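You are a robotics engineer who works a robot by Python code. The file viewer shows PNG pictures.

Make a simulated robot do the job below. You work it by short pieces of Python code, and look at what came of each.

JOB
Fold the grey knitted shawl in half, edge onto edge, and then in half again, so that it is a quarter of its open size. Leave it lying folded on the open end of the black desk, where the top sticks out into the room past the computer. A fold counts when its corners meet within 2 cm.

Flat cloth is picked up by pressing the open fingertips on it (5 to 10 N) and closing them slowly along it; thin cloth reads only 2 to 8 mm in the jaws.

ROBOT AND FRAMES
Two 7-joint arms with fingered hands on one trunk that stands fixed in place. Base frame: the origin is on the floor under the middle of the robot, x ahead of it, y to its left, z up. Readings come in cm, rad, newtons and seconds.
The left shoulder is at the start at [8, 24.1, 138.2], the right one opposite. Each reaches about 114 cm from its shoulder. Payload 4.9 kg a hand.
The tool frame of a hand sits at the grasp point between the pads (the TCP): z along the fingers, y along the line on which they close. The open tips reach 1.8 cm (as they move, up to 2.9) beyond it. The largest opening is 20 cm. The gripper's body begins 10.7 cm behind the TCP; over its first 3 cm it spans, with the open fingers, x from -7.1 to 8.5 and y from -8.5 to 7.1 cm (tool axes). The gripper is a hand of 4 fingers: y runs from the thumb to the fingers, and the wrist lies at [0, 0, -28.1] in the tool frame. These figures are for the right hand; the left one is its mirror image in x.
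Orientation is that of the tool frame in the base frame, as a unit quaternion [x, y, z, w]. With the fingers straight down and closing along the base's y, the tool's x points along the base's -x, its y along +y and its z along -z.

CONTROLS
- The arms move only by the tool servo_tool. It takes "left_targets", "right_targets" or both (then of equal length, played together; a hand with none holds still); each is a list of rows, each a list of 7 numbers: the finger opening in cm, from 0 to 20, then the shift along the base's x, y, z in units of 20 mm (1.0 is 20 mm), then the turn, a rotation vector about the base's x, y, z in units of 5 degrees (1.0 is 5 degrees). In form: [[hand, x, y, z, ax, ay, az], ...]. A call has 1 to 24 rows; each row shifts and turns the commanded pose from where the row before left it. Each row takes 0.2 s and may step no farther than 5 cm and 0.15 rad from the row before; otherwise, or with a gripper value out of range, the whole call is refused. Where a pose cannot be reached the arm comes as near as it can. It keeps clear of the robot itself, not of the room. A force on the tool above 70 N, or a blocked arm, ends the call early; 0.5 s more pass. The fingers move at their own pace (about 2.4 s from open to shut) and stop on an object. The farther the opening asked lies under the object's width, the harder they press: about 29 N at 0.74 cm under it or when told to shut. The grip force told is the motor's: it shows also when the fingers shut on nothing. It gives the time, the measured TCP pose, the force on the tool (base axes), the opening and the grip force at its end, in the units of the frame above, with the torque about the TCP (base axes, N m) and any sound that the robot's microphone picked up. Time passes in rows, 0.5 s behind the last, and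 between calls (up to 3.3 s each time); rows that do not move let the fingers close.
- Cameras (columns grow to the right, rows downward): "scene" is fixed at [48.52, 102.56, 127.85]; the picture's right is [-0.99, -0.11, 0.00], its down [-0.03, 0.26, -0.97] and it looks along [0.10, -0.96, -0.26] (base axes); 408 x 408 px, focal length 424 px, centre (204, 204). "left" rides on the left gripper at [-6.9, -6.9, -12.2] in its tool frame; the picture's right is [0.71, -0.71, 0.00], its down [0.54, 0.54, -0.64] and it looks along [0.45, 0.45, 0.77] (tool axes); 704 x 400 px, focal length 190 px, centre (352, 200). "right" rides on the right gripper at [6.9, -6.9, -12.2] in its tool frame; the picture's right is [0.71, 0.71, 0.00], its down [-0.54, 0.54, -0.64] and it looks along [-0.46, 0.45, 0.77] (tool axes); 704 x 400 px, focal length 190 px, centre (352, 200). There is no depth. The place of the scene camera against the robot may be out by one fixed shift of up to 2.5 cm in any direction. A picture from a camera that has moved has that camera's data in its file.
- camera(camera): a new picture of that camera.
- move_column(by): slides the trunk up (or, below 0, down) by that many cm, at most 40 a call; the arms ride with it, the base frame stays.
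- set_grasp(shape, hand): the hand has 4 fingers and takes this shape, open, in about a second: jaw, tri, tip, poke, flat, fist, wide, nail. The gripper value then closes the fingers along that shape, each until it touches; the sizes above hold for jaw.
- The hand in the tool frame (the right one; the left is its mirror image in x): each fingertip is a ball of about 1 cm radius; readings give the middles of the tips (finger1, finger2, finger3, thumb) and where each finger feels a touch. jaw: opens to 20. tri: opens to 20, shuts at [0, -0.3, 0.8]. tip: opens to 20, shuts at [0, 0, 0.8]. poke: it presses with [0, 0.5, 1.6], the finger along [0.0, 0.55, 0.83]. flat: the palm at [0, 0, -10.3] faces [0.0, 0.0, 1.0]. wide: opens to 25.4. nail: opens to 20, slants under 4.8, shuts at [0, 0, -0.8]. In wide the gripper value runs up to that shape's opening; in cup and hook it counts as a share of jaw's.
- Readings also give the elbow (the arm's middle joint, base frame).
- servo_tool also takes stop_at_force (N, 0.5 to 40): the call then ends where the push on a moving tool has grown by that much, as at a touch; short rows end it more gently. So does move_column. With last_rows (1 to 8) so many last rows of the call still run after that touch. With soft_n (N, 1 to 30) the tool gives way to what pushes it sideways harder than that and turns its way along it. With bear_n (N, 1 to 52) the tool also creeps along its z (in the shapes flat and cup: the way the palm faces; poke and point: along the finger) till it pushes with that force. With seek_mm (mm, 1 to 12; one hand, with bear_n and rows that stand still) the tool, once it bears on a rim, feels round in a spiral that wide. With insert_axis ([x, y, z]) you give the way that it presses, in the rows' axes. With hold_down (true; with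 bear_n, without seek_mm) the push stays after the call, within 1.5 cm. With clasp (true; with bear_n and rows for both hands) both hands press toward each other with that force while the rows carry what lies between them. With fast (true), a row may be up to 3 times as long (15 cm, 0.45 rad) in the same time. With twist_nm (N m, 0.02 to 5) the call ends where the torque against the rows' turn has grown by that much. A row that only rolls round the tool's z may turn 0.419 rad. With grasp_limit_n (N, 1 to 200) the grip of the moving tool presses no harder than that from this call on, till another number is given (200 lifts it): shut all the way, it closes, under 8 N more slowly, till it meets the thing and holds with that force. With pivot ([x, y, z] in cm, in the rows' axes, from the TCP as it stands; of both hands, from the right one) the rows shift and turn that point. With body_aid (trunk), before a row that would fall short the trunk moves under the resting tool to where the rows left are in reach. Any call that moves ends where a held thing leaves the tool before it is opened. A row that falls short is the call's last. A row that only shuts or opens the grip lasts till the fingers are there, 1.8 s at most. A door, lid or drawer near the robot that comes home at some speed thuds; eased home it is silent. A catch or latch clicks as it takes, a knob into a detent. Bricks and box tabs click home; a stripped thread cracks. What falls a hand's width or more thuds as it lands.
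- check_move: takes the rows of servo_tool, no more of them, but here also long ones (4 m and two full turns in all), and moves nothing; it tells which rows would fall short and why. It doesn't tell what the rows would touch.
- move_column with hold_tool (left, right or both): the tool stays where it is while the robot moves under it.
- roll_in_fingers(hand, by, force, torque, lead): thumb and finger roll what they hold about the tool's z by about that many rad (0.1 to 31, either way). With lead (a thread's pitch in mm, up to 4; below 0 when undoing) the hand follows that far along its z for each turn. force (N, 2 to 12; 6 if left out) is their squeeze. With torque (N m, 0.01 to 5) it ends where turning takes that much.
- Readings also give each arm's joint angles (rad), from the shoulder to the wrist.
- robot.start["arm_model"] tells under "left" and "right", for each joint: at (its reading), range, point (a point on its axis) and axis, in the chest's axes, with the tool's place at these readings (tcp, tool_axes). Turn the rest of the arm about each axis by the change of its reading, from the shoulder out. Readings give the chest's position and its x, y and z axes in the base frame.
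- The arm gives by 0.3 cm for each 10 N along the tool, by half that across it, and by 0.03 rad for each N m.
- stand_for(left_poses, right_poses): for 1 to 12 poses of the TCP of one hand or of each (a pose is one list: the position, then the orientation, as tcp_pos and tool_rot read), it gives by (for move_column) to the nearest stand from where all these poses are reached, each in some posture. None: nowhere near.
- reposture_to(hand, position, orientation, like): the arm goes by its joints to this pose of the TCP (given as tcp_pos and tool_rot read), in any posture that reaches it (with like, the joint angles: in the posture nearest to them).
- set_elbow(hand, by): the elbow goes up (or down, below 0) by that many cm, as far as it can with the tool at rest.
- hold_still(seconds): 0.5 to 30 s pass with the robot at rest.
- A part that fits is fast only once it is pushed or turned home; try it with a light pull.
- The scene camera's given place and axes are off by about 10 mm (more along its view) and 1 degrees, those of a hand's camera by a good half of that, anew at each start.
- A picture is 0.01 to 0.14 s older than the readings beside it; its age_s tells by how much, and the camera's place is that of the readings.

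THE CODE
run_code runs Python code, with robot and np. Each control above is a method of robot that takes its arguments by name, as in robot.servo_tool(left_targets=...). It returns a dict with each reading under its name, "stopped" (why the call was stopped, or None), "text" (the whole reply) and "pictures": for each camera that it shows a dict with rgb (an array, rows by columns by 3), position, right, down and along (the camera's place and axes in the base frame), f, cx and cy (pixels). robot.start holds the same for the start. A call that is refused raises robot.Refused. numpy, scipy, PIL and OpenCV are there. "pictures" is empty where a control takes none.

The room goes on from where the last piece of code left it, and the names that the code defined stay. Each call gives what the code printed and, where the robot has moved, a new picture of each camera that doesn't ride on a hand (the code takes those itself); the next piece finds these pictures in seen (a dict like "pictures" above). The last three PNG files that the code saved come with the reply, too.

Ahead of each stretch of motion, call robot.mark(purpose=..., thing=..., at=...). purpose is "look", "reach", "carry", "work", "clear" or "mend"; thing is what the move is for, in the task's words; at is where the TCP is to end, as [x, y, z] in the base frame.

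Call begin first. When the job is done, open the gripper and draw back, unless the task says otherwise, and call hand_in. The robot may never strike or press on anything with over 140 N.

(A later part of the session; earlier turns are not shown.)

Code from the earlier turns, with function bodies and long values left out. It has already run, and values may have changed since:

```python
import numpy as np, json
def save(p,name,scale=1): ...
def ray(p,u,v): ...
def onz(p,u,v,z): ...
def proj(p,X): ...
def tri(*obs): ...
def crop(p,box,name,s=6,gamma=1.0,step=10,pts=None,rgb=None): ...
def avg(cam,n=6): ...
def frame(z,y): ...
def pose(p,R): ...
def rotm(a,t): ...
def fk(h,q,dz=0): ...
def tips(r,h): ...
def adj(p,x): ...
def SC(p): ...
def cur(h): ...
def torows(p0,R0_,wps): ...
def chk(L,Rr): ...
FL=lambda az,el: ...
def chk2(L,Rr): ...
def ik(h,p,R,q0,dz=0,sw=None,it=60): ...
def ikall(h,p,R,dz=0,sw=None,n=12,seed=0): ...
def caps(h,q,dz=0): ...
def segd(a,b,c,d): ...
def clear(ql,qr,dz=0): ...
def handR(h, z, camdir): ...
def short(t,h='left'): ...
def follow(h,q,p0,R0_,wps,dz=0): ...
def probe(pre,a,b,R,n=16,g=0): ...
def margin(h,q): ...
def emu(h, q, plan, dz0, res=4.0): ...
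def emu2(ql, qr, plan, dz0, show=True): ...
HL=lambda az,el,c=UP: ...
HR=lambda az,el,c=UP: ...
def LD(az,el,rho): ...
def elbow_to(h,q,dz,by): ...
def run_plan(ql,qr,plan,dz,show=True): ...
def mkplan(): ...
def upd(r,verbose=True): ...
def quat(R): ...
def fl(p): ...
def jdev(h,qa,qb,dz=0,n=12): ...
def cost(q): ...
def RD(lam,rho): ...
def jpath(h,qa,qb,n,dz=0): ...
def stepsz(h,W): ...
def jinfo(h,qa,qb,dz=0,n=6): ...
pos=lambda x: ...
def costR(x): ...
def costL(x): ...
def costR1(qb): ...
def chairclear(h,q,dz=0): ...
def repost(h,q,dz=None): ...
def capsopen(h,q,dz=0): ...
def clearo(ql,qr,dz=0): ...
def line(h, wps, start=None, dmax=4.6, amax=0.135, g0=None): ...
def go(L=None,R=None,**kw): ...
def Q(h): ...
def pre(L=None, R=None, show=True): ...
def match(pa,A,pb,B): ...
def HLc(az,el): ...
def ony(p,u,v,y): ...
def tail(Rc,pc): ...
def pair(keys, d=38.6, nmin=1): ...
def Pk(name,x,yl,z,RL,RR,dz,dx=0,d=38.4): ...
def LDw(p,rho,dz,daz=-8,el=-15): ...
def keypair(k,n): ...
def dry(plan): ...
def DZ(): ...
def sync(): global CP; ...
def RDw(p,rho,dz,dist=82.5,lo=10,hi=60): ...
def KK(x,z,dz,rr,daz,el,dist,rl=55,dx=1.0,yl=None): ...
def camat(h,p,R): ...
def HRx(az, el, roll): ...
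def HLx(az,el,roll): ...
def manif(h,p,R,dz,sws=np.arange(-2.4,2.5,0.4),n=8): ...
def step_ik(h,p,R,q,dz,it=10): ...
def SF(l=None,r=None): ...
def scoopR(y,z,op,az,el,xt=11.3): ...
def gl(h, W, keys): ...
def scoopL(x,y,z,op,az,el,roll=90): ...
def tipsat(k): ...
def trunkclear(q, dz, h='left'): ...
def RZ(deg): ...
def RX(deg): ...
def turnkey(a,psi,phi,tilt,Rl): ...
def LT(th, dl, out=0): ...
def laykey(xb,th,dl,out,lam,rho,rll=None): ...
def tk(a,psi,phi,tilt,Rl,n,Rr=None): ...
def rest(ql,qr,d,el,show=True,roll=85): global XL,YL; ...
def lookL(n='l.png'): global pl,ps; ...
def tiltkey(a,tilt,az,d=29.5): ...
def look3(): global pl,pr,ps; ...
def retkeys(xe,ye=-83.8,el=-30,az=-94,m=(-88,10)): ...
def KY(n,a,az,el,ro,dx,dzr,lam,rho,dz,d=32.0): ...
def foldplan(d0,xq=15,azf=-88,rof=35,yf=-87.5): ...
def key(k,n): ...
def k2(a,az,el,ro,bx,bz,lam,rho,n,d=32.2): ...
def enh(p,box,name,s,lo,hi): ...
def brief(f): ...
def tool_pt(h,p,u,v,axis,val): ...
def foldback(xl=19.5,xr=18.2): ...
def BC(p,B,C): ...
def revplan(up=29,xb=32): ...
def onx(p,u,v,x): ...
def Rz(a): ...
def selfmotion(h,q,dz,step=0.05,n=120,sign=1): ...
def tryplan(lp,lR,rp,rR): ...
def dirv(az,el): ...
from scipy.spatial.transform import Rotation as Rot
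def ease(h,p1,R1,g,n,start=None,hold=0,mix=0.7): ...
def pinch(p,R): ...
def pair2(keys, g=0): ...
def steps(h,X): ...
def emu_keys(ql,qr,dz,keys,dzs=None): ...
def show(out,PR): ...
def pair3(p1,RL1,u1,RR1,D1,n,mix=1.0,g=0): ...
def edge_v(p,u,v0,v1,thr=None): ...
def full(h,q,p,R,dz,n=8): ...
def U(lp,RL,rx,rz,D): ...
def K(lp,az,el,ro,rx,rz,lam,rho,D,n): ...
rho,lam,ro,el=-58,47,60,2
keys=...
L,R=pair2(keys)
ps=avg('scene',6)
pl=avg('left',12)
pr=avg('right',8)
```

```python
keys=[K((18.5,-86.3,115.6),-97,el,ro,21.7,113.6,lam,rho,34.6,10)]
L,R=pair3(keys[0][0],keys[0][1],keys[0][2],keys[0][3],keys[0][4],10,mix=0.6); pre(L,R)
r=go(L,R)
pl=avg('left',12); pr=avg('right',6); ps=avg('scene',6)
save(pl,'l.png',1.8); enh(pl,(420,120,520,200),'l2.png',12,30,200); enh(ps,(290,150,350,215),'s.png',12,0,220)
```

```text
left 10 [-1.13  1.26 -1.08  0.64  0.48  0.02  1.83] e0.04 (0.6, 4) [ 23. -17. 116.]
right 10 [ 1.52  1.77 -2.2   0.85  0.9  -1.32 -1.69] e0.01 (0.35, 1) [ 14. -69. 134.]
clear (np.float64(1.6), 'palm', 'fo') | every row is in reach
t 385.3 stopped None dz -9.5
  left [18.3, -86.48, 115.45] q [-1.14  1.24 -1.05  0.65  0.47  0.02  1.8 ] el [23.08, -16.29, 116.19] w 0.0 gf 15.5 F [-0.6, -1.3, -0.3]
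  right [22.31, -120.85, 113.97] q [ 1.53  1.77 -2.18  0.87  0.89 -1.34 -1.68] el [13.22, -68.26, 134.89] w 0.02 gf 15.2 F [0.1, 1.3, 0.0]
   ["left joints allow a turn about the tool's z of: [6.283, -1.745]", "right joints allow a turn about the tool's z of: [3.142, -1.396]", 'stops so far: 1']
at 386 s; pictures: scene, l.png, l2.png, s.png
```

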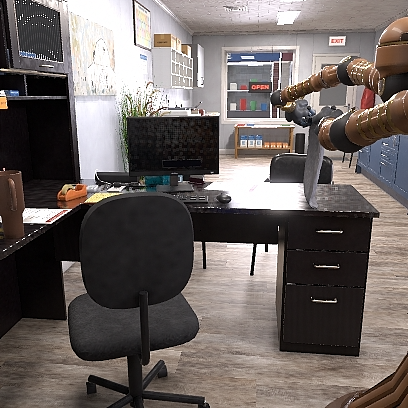

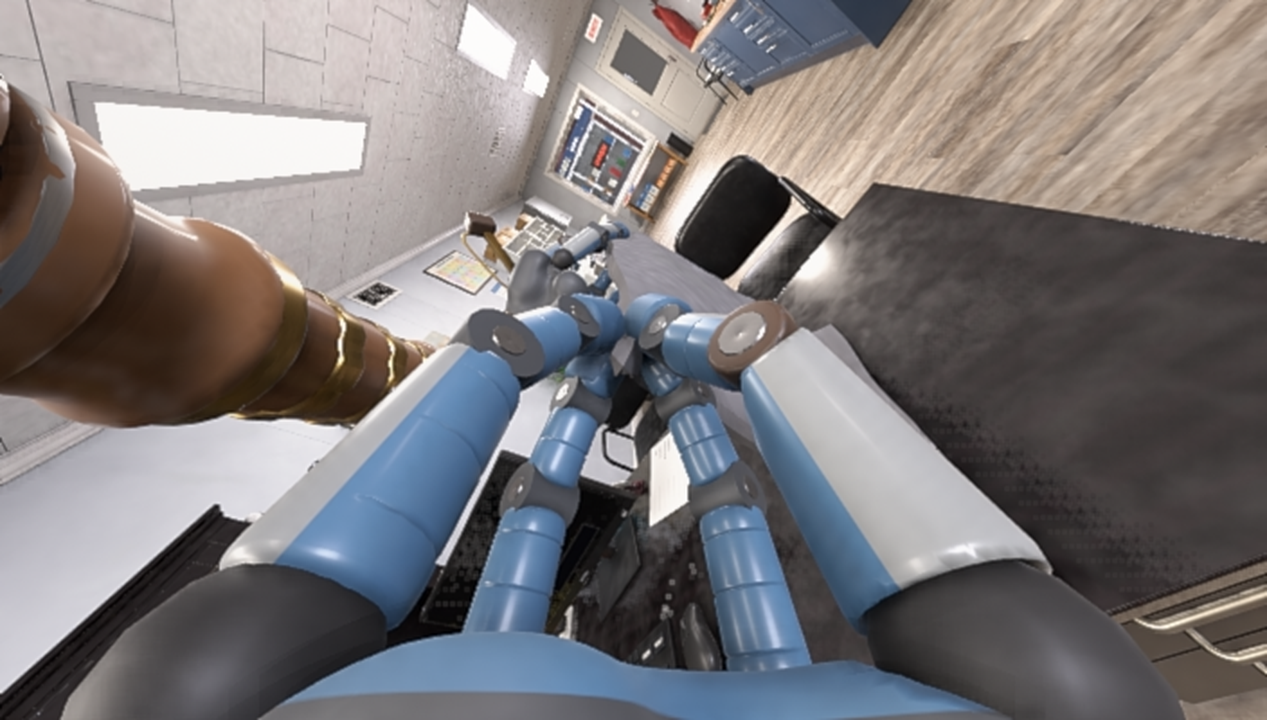

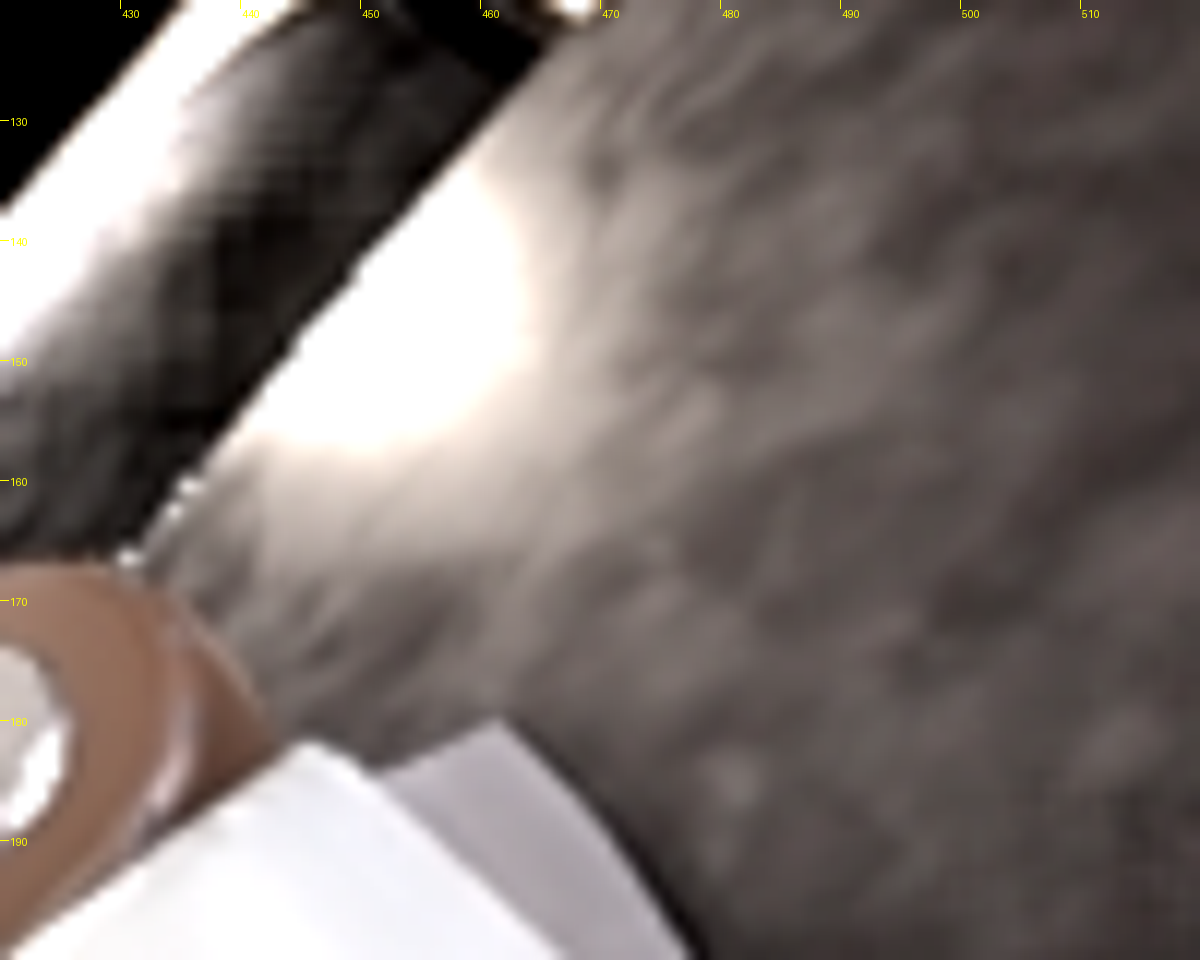

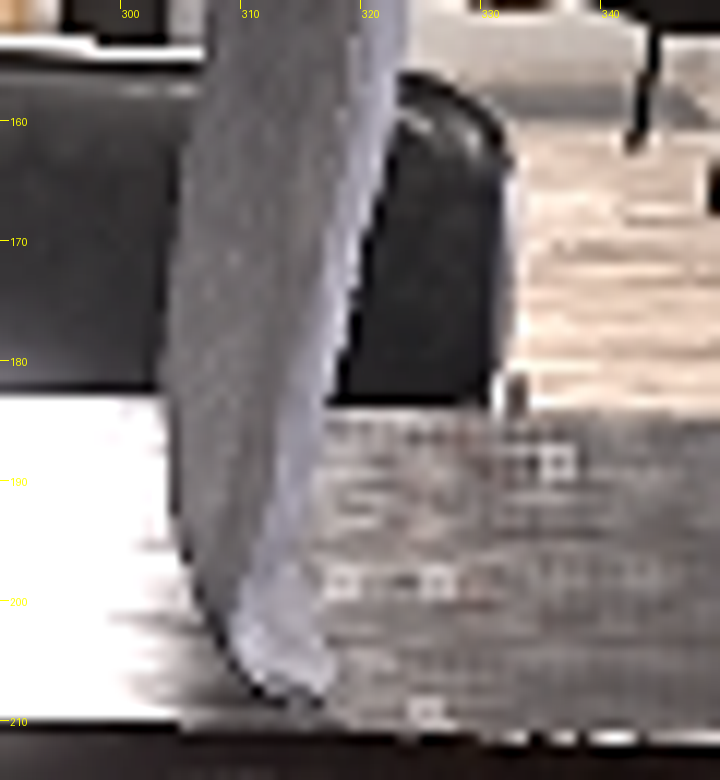

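```python
pS=SC(ps); print(onz(pl,461.5,179.7,76.5), ony(pS,317.5,208,-83.5), ony(pS,309,203,-85), ony(pS,303.5,181,-122))
save(pr,'r.png',1.5)
```

```text
[  16.83 -123.87   76.5 ] [ 20.96 -83.5   76.7 ] [ 24.58 -85.    78.53] [  23.42 -122.     81.07]
at 386 s; pictures: r.png
```

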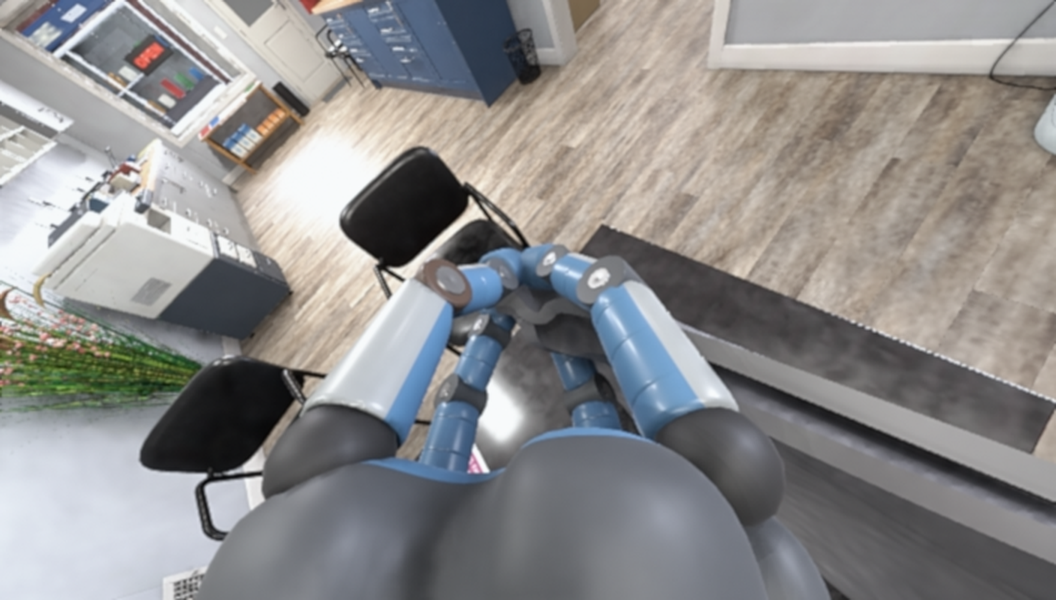

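```python
keys=[K((22,-86.3,111.8),-93,-3,60,25.2,109.8,47,-58,34.6,7),
      K((27,-85.9,109.5),-85,-10,52,28.5,107.9,39,-24,34.7,8),
      K((30.5,-85.2,107.7),-79,-16,22,31.0,106.3,35,-4,34.8,8)]
L,R=pair2(keys); print(steps('left',L),steps('right',R)); pre(L,R)
```

```text
(0.79, 0.071) (0.83, 0.076)
left 23 [-1.23  1.19 -0.54  0.55  0.2  -0.4   2.29] e0.05 (0.52, 4) [ 20. -17. 115.]
right 23 [ 1.61  1.66 -1.75  0.73  1.29 -1.1  -1.58] e0.05 (0.25, 1) [ 10. -69. 131.]
clear (np.float64(2.5), 'palm', 'fo') | every row is in reach
at 386 s; pictures: scene
```

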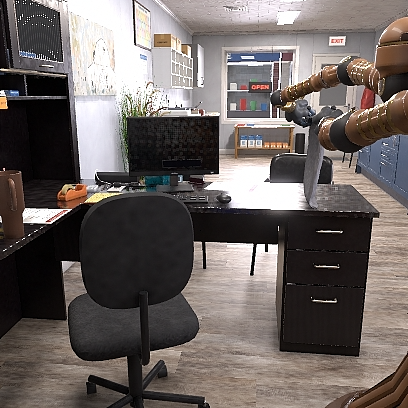

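```python
robot.mark(purpose='work',thing='grey knitted shawl: lay the lower half on the desk for the second fold',at=[30.5,-85.2,107.7])
r=go(L,R)
pl=avg('left',8); pr=avg('right',10); ps=avg('scene',6)
save(pr,'r.png',1.8); enh(pr,(390,5,490,125),'r2.png',9,30,200); save(pl,'l.png',1.8)
```

```text
t 390.9 stopped None dz -9.6
  left [30.46, -84.96, 107.65] q [-1.2   1.17 -0.58  0.61  0.2  -0.41  2.32] el [20.94, -16.3, 114.69] w 0.0 gf 15.0 F [-0.3, -2.0, -1.2]
  right [30.93, -120.26, 107.17] q [ 1.64  1.64 -1.67  0.77  1.2  -1.13 -1.57] el [8.8, -68.8, 131.07] w 0.04 gf 14.6 F [-0.3, 2.9, -0.6]
   ["left joints allow a turn about the tool's z of: [4.014, -1.571]", "right joints allow a turn about the tool's z of: [4.712, -1.396]", 'stops so far: 1']
at 391 s; pictures: scene, r.png, r2.png, l.png
```

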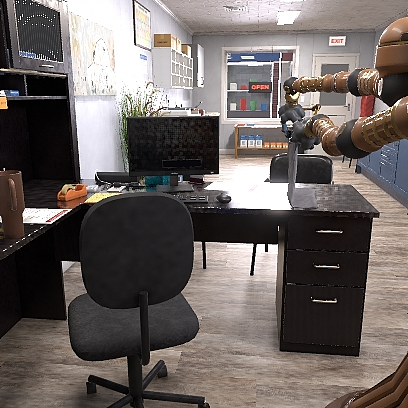

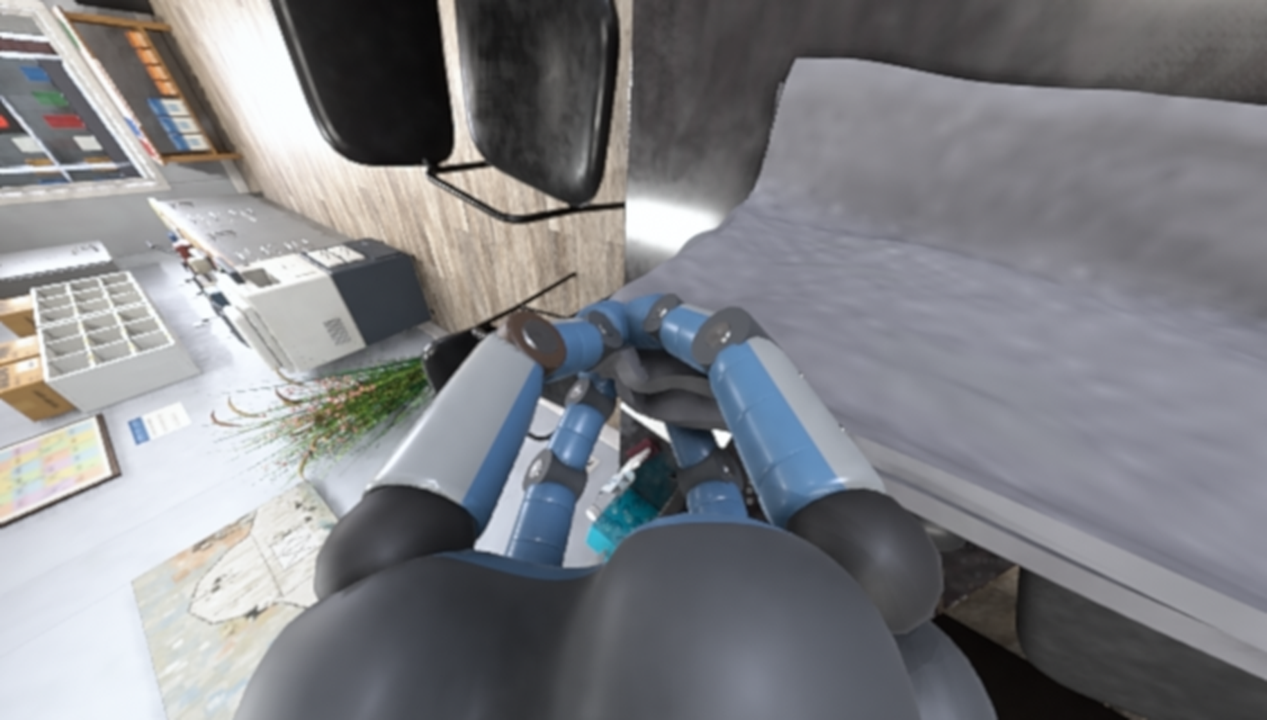

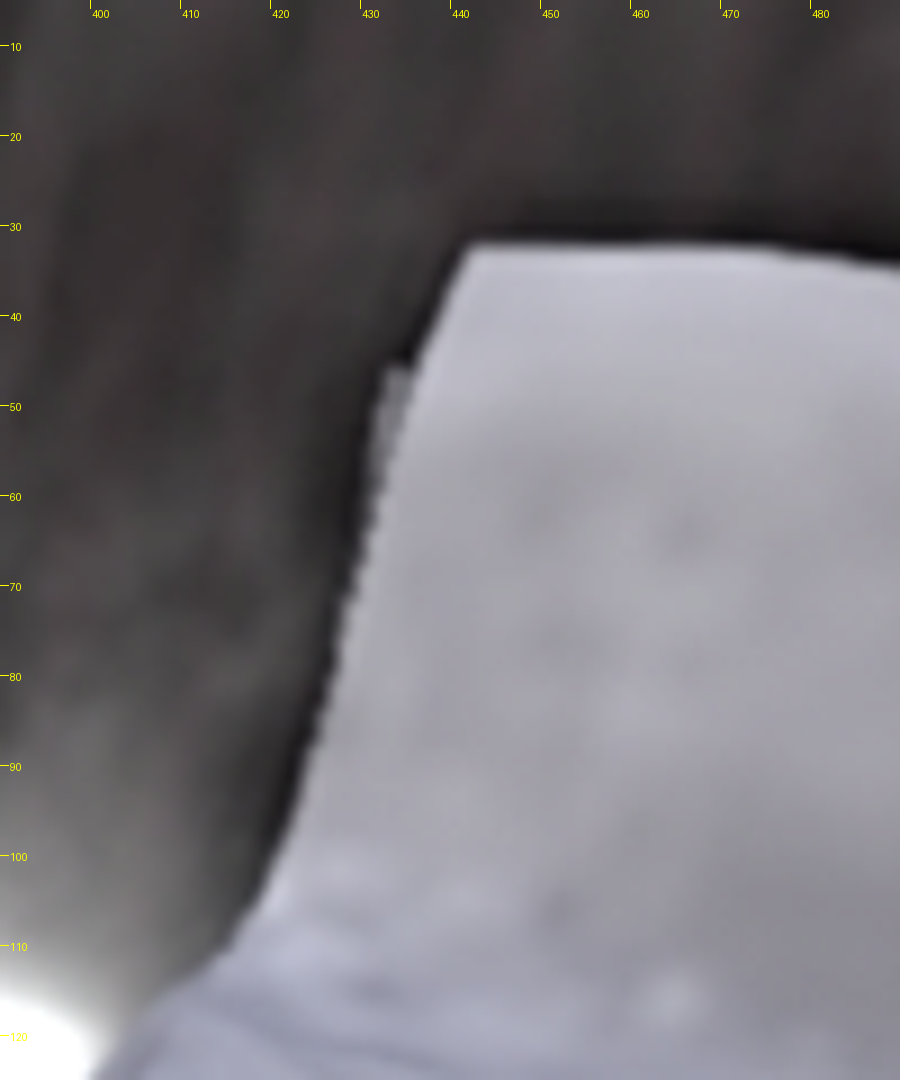

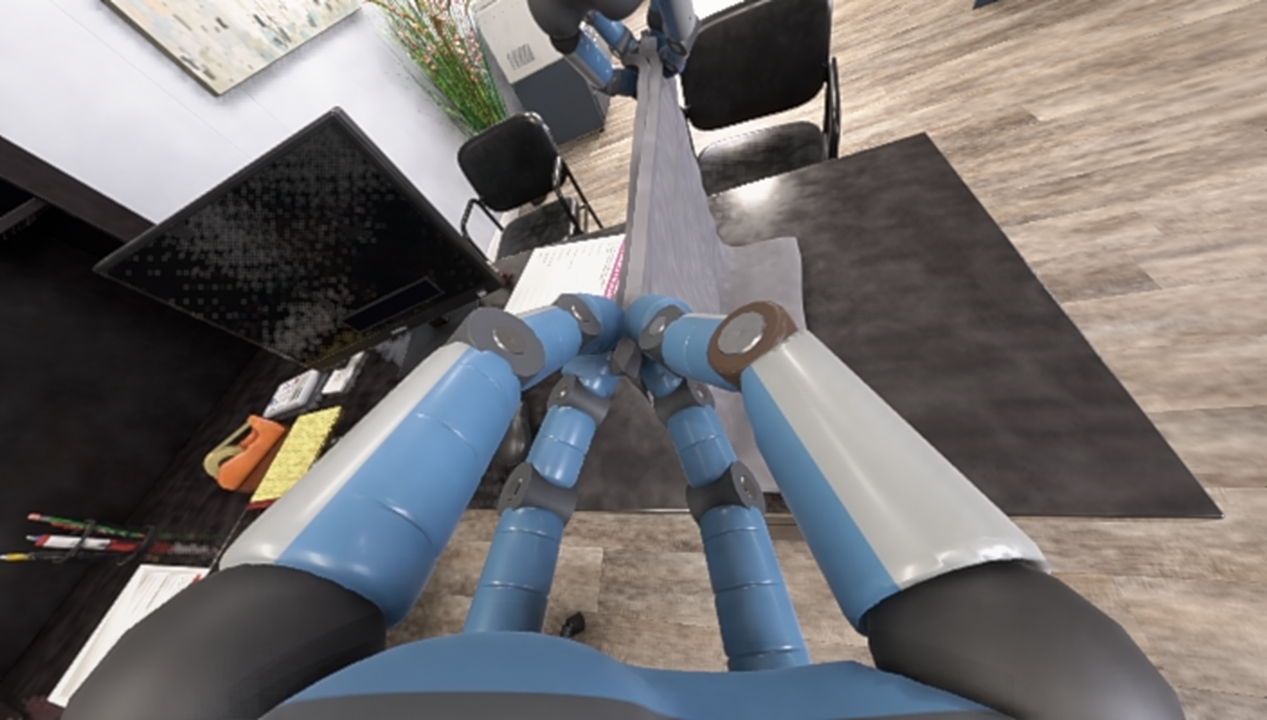

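```python
pr=avg('right',16)
enh(pr,(420,22,460,72),'r2.png',22,30,200)
BC(pr,(442,32),(432.7,45.5))
print('upper hem',[onz(pr,u,v,z).round(2).tolist() for u,v,z in ((442,32,77),(436,46,77),(431.5,60,77),(426.5,80,77),(422,97,77.5))])
print('lower hem',[onz(pr,u,v,z).round(2).tolist() for u,v,z in ((432.7,45.5,76.3),(431,57,76.3))])
print('bottom edge',[onz(pr,u,edge_v(pr,u,25,100,125),77).round(1).tolist() for u in (445,460,480,500,530,560,600,640,680,700)])
print('left cam',onz(pl,442.5,131.7,77),onz(pl,425,273,77))
```

```text
B [  17.95 -124.81   77.  ] C [  19.58 -125.98   76.4 ] C-B [ 1.64 -1.17]
upper hem [[17.95, -124.81, 77.0], [19.67, -125.23, 77.0], [21.54, -125.44, 77.0], [24.45, -125.5, 77.0], [27.13, -125.45, 77.5]]
lower hem [[19.58, -126.01, 76.3], [21.12, -125.85, 76.3]]
bottom edge [[18.1, -124.3, 77.0], [18.1, -122.1, 77.0], [18.3, -119.3, 77.0], [18.7, -116.6, 77.0], [19.4, -112.8, 77.0], [19.8, -109.5, 77.0], [19.9, -105.7, 77.0], [20.0, -102.4, 77.0], [20.4, -99.3, 77.0], [20.5, -97.9, 77.0]]
left cam [  17.17 -123.73   77.  ] [ 26.67 -84.76  77.  ]
at 391 s; pictures: r2.png
```

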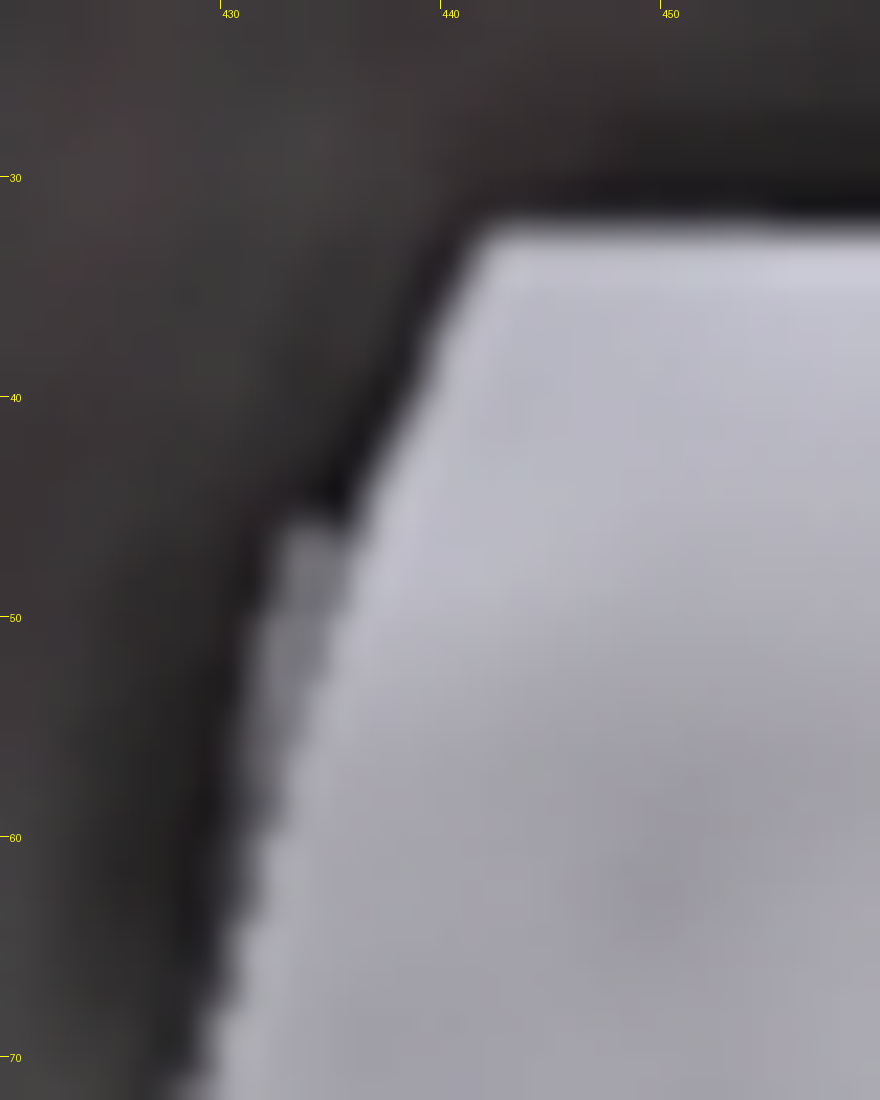

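```python
ql0=Q('left'); qr0=Q('right'); dz0=DZ()
def KK(lp,az,el,ro,dx,dzr,lam,rho,D=34.9,n=5):
    RL=HLx(az,el,ro); a=pinch(lp,RL); return (lp,RL,U(lp,RL,a[0]+dx,a[2]+dzr,D),RD(lam,rho),D,n)
keys=[KK((33.5,-85.5,120.3),-80,-5,15,0.5,-1.1,38,-8),
      KK((28.5,-85.8,116.8),-85,-7,10,0.3,-1.1,36,-10),
      KK((19.5,-85.6,108.2),-95,-13,0,0,-1.1,33,-10),
      KK((19.5,-85.6,108.2),-97,-10,0,0,-1.1,33,-10),
      KK((14,-85.0,100),-106,-12,-5,-1,-1.1,33,-12),
      KK((13,-84.8,96),-108,-14,-8,-1,-1.1,33,-14),
      KK((19,-85.3,91.5),-98,-17,-15,-1,-1.1,33,-14),
      KK((19,-85.3,91.5),-98,-15,-15,-1,-1.1,33,-14),
      KK((26,-85.3,87),-86,-18,-25,-1,-1.1,35,-20),
      KK((31,-85.2,81.5),-79,-20,-35,-1,-0.5,38,-28),
      KK((32.5,-85.2,80.5),-77,-20,-35,-1,-0.5,38,-28)]
out,PR=emu_keys(ql0,qr0,dz0,keys,dzs=[dz0]*3+[-27]*4+[-39.5]*4); show(out,PR)
for p,az in (((31,-85.2,81),-79),((32.5,-85.2,80.5),-77),((33.5,-85,80.5),-77),((34.5,-84.5,80.5),-76)):
    q=Rot.from_matrix(HLx(az,-17,-30)).as_quat()
    r=robot.stand_for(left_poses=[list(p)+q.tolist()]); print(p,r['text'][:200])
```

```text
eL0.0 eR0.0 2.6 ('cam', 'fo') L (0.61, 4) [ 23. -17. 117.] R [  34. -121.  120.] (0.4, 1) [ 16. -68. 136.] dz -10
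  eL0.0 eR0.0 3.0 ('cam', 'fo') L (0.64, 4) [ 22. -17. 115.] R [  29. -121.  116.] (0.3, 1) [ 12. -69. 135.] dz -10
  eL0.0 eR0.1 5.3 ('cam', 'fo') L (0.62, 4) [ 20. -17. 113.] R [  20. -121.  108.] (0.11, 1) [  4. -69. 131.] dz -10
  eL0.0 eR0.0 2.3 ('cam', 'fo') L (0.68, 1) [ 22. -18. 102.] R [  20. -121.  108.] (0.21, 1) [  8. -68. 122.] dz -27
  eL0.1 eR0.0 3.6 ('fo', 'sh') L (0.66, 1) [ 21. -18.  99.] R [  13. -120.   99.] (0.03, 1) [  0. -67. 122.] dz -27
  eL0.0 eR0.0 4.4 ('fo', 'sh') L (0.64, 1) [ 20. -18.  98.] R [  12. -120.   95.] (0.03, 1) [  0. -67. 122.] dz -27
  eL0.1 eR0.0 5.1 ('fo', 'sh') L (0.6, 4) [ 20. -17.  97.] R [  18. -121.   91.] (0.15, 1) [  5. -69. 119.] dz -27
  eL0.1 eR0.1 3.3 ('fo', 'sh') L (0.56, 7) [ 22. -18.  89.] R [  18. -121.   91.] (0.18, 1) [  7. -67. 111.] dz -40
  eL0.1 eR0.0 3.6 ('fo', 'sh') L (0.12, 7) [ 21. -18.  88.] R [  25. -121.   86.] (0.31, 2) [ 13. -68. 108.] dz -40
  eL0.0 eR0.1 2.5 ('up', 'sh') L (0.03, 7) [ 18. -19.  87.] R [  30. -120.   81.] (0.38, 3) [ 19. -68. 104.] dz -40
  eL0.0 eR0.0 1.6 ('up', 'sh') L (0.03, 7) [ 17. -19.  88.] R [  32. -120.   80.] (0.38, 3) [ 22. -67. 102.] dz -40
(31, -85.2, 81) by: None
(32.5, -85.2, 80.5) by: None
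(33.5, -85, 80.5) by: None
(34.5, -84.5, 80.5) by: None
at 391 s; pictures: scene
```

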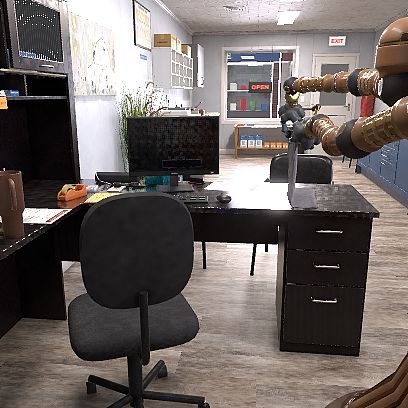

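```python
def sf(p,az,el,ro):
    q=Rot.from_matrix(HLx(az,el,ro)).as_quat()
    r=robot.stand_for(left_poses=[list(map(float,p))+q.tolist()]); return r['text'][:60]
for a in (((19.5,-86.5,82.5),-88,-21,35),((19.5,-85,81),-88,-21,35),((25,-85,81),-84,-18,0),((28,-85,81),-82,-18,0),((28,-85,81),-82,-18,-20),((31,-85,81),-80,-17,0),((31,-84,81),-80,-17,0),((31,-84,81),-80,-14,-20),((33,-84,81),-78,-14,0),((33,-83,81),-78,-14,0),((38,-84.25,96.5),-77,-19,0),((38,-84.25,96.5),-77,-5,0)):
    print(a,sf(*a))
```

```text
((19.5, -86.5, 82.5), -88, -21, 35) by: None
((19.5, -85, 81), -88, -21, 35) by: None
((25, -85, 81), -84, -18, 0) by: None
((28, -85, 81), -82, -18, 0) by: None
((28, -85, 81), -82, -18, -20) by: None
((31, -85, 81), -80, -17, 0) by: None
((31, -84, 81), -80, -17, 0) by: None
((31, -84, 81), -80, -14, -20) by: None
((33, -84, 81), -78, -14, 0) by: None
((33, -83, 81), -78, -14, 0) by: None
((38, -84.25, 96.5), -77, -19, 0) by: None
((38, -84.25, 96.5), -77, -5, 0) by: None
at 391 s; pictures: scene
```

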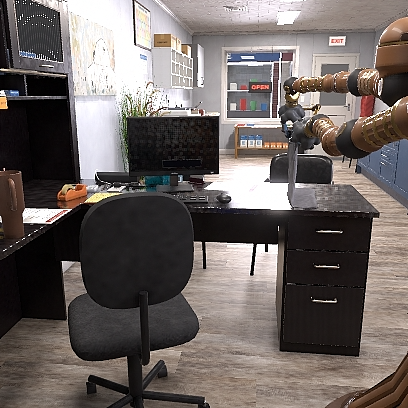

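```python
def shifted(keys,dzs):
    L=[];R=[]
    for (p,rl,u,rr,D,n),d_ in zip(keys,dzs):
        sh=np.array([0,0,DZ()-d_]); p=np.array(p,float)
        L.append((p+sh,rl,0)); R.append((pinch(p,rl)+D*np.array(u)-0.9*rr[:,2]+sh,rr,0))
    return L,R
dzs=[dz0]*3+[-27]*4+[-39.5]*4
L,R=shifted(keys,dzs); print(chk2(L,R))
for ro in (-10,-20):
  for p,az,el in (((31,-85.2,80.5),-79,-18),((32.5,-85.2,80.5),-78,-16),((33.5,-85,80.5),-77,-15),((34.5,-84.6,80.5),-76,-14)):
    ks=[KK((26,-85.3,87),-86,-18,ro,-1,-1.1,35,-20),KK(p,az,el,ro,-1,-0.5,38,-28)]
    L,R=shifted(ks,[-39.5]*2); print(ro,p,chk2(L,R))
```

```text
left hand would fall short: row 11 (row 11: the arm would meet the other arm; short by 1.7 cm and 0.035 rad; another posture of the arm reaches the last pose; with body_aid the robot looks for a place from which the rows are in reach)
right hand would fall short: row 11 (row 11: the arm would meet the other arm; short by 1.0 cm and 0.0 rad; another posture of the arm reaches the last pose; with body_aid the robot looks for a place from which the rows are in reach)
-10 (31, -85.2, 80.5) every row is in reach
-10 (32.5, -85.2, 80.5) every row is in reach
-10 (33.5, -85, 80.5) every row is in reach
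-10 (34.5, -84.6, 80.5) every row is in reach
-20 (31, -85.2, 80.5) every row is in reach
-20 (32.5, -85.2, 80.5) every row is in reach
-20 (33.5, -85, 80.5) every row is in reach
-20 (34.5, -84.6, 80.5) every row is in reach
at 391 s; pictures: scene
```

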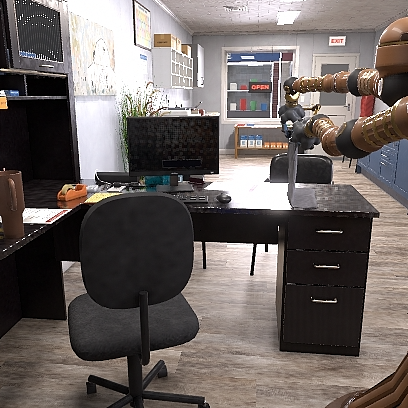

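```python
keys=[KK((30.7,-85.3,113),-80,-11,20,0.5,-1.1,36,-5,34.9,5),
      KK((32,-85.6,118),-80,-7,17,0.5,-1.1,38,-7,34.9,5),
      KK((33,-85.6,120),-80,-5,15,0.5,-1.1,38,-8,34.9,5)]
L,R=pair2(keys); print(steps('left',L),steps('right',R)); pre(L,R)
robot.mark(purpose='mend',thing='grey knitted shawl: lift it to lay it the other way round, as the corners were 2 cm apart',at=[33,-85.6,120])
r=go(L,R)
pl=avg('left',8); pr=avg('right',10); ps=avg('scene',8)
save(pr,'r.png',1.5); enh(ps,(260,150,320,215),'s.png',12,0,255); save(pl,'l.png',1.5)
```

```text
(1.17, 0.018) (1.18, 0.01)
left 15 [-1.18  1.24 -0.52  0.64  0.22 -0.33  2.37] e0.01 (0.57, 4) [ 23. -17. 117.]
right 15 [ 1.48  1.76 -1.65  0.55  1.23 -1.23 -1.71] e0.02 (0.24, 1) [ 16. -68. 136.]
clear (np.float64(2.8), 'cam', 'fo') | every row is in reach
t 394.9 stopped None dz -9.5
  left [33.0, -85.75, 119.96] q [-1.18  1.22 -0.49  0.65  0.19 -0.33  2.37] el [22.09, -16.36, 116.95] w 0.0 gf 14.8 F [-0.2, -3.3, -1.6]
  right [33.74, -121.05, 119.48] q [ 1.5   1.76 -1.66  0.56  1.24 -1.22 -1.71] el [15.22, -67.78, 136.73] w 0.04 gf 14.7 F [0.7, 2.6, 0.0]
   ["left joints allow a turn about the tool's z of: [6.283, -1.222]", "right joints allow a turn about the tool's z of: [4.712, -1.222]", 'stops so far: 1']
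at 396 s; pictures: scene, r.png, s.png, l.png
```

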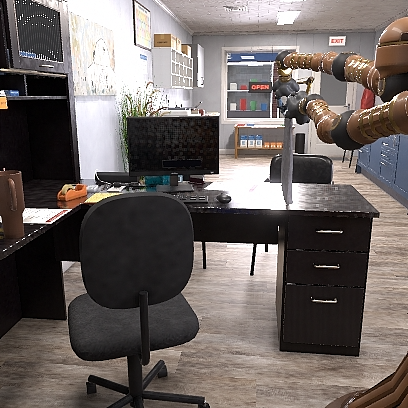

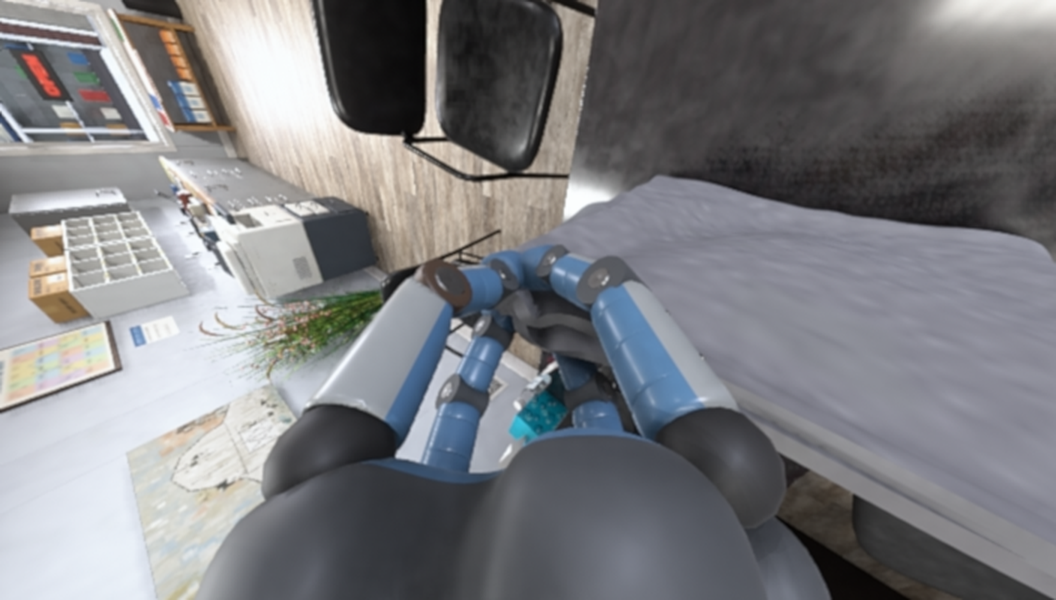

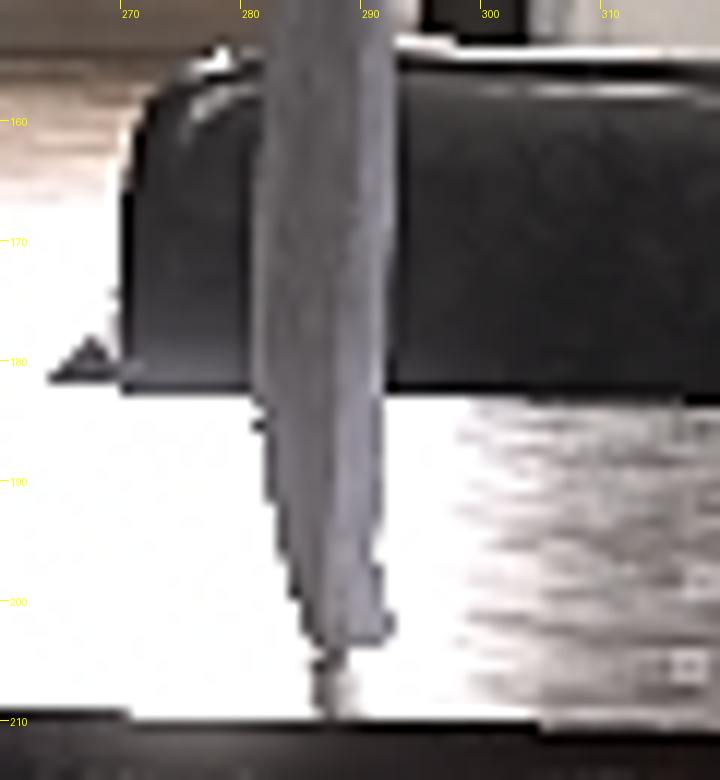

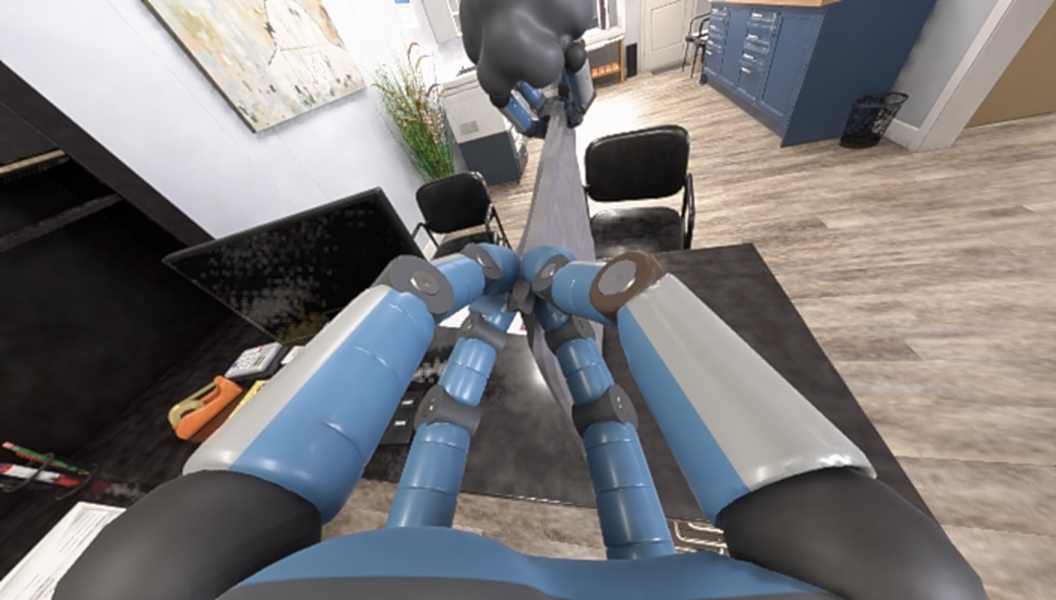

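```python
pr=avg('right',10); ps=avg('scene',8); pS=SC(ps)
enh(pr,(380,95,480,165),'r.png',12,60,200)
print('Q',ony(pS,289,203.7,-85.5),'B',onz(pr,439,117,78))
keys=[KK((33,-85.7,118.7),-80,-6,12,0.5,-1.1,38,-8,34.9,3),
      KK((28.5,-85.9,116.6),-85,-7,3,0.4,-1.1,37,-11,34.9,7),
      KK((24,-85.9,112.8),-90,-10,-7,0.2,-1.1,35,-12,34.9,6),
      KK((19.5,-85.7,108.2),-96,-13,-16,0,-1.1,33,-12,34.9,7)]
L,R=pair2(keys); print(steps('left',L),steps('right',R)); pre(L,R)
```

```text
Q [ 33.33 -85.5   77.88] B [  32.34 -126.42   78.  ]
(1.04, 0.032) (1.08, 0.008)
left 23 [-1.25  1.14 -0.5   0.63  0.81 -0.38  2.27] e0.02 (0.58, 4) [ 19. -17. 113.]
right 23 [ 1.74  1.66 -1.71  0.78  1.22 -1.18 -1.71] e0.02 (0.13, 1) [  5. -69. 131.]
clear (np.float64(2.8), 'cam', 'fo') | every row is in reach
at 396 s; pictures: scene, r.png
```

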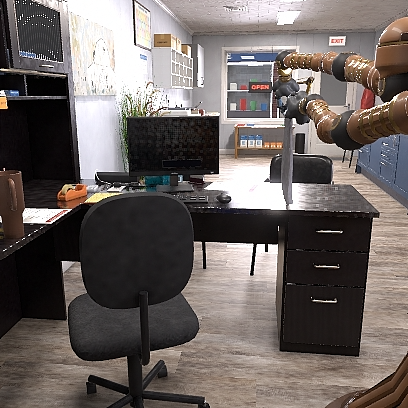

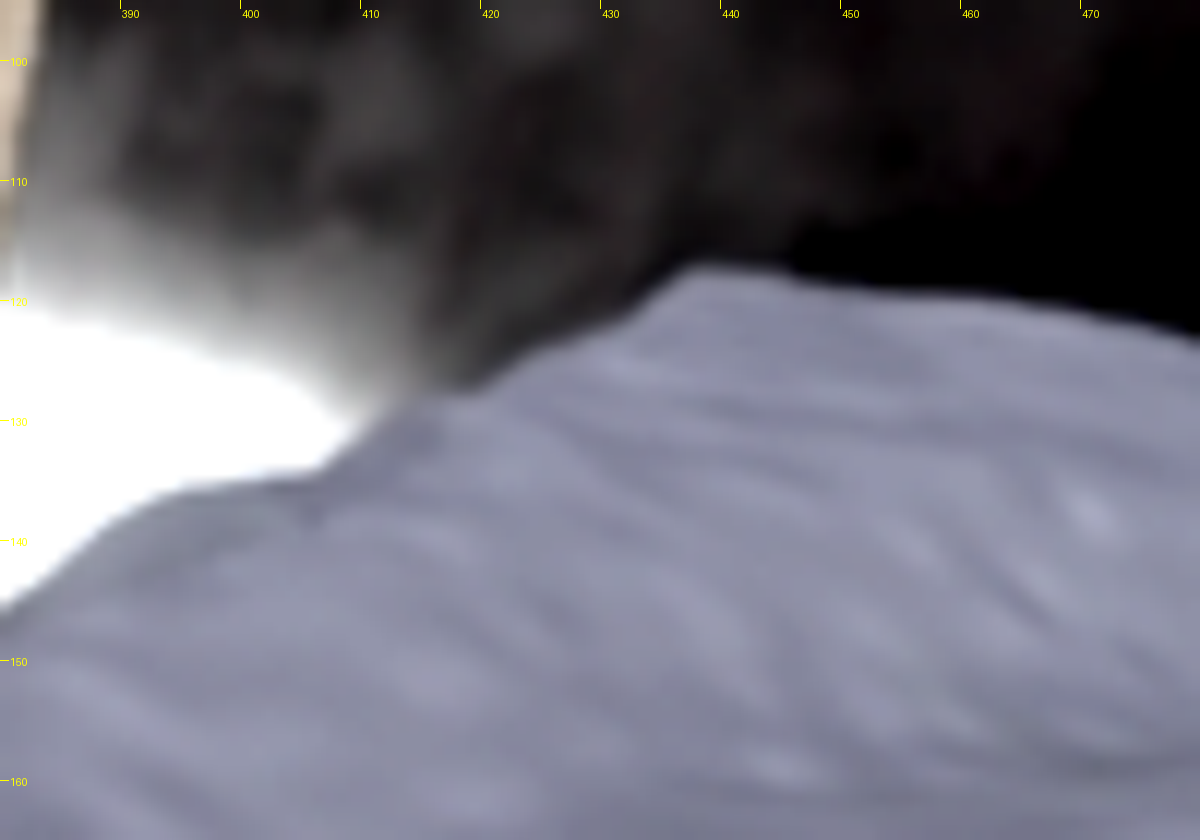

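```python
keys=[KK((33,-85.7,118.3),-80,-6,12,0.5,-1.1,38,-9,34.9,3),
      KK((28,-85.9,116.4),-85,-6,3,0.4,-1.1,38,-15,34.9,7),
      KK((24,-85.9,112.8),-90,-9,-7,0.2,-1.1,36,-18,34.9,6),
      KK((19.5,-85.7,108.2),-96,-13,-18,0,-1.1,34,-15,34.9,7)]
L,R=pair2(keys); pre(L,R)
robot.mark(purpose='work',thing='grey knitted shawl: lay the lower half on the desk for the second fold',at=[19.5,-85.7,108.2])
r=go(L,R)
pl=avg('left',10); pr=avg('right',8); ps=avg('scene',8)
save(pr,'r.png',1.5); enh(ps,(270,150,340,215),'s.png',12,0,255); save(pl,'l.png',1.8)
```

```text
left 23 [-1.25  1.14 -0.51  0.63  0.81 -0.38  2.31] e0.02 (0.58, 4) [ 19. -17. 113.]
right 23 [ 1.73  1.66 -1.74  0.79  1.19 -1.19 -1.69] e0.02 (0.14, 1) [  5. -69. 132.]
clear (np.float64(2.8), 'cam', 'fo') | every row is in reach
t 401.1 stopped None dz -9.5
  left [19.65, -85.59, 108.16] q [-1.24  1.14 -0.55  0.65  0.82 -0.37  2.33] el [19.68, -16.23, 112.82] w 0.0 gf 15.2 F [-0.9, -1.9, -0.5]
  right [19.63, -120.8, 107.73] q [ 1.74  1.68 -1.76  0.83  1.19 -1.18 -1.66] el [4.51, -68.9, 132.57] w 0.04 gf 15.5 F [0.4, 1.4, -0.5]
   ["left joints allow a turn about the tool's z of: [6.283, -1.396]", "right joints allow a turn about the tool's z of: [4.887, -1.222]", 'stops so far: 1']
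at 402 s; pictures: scene, r.png, s.png, l.png
```

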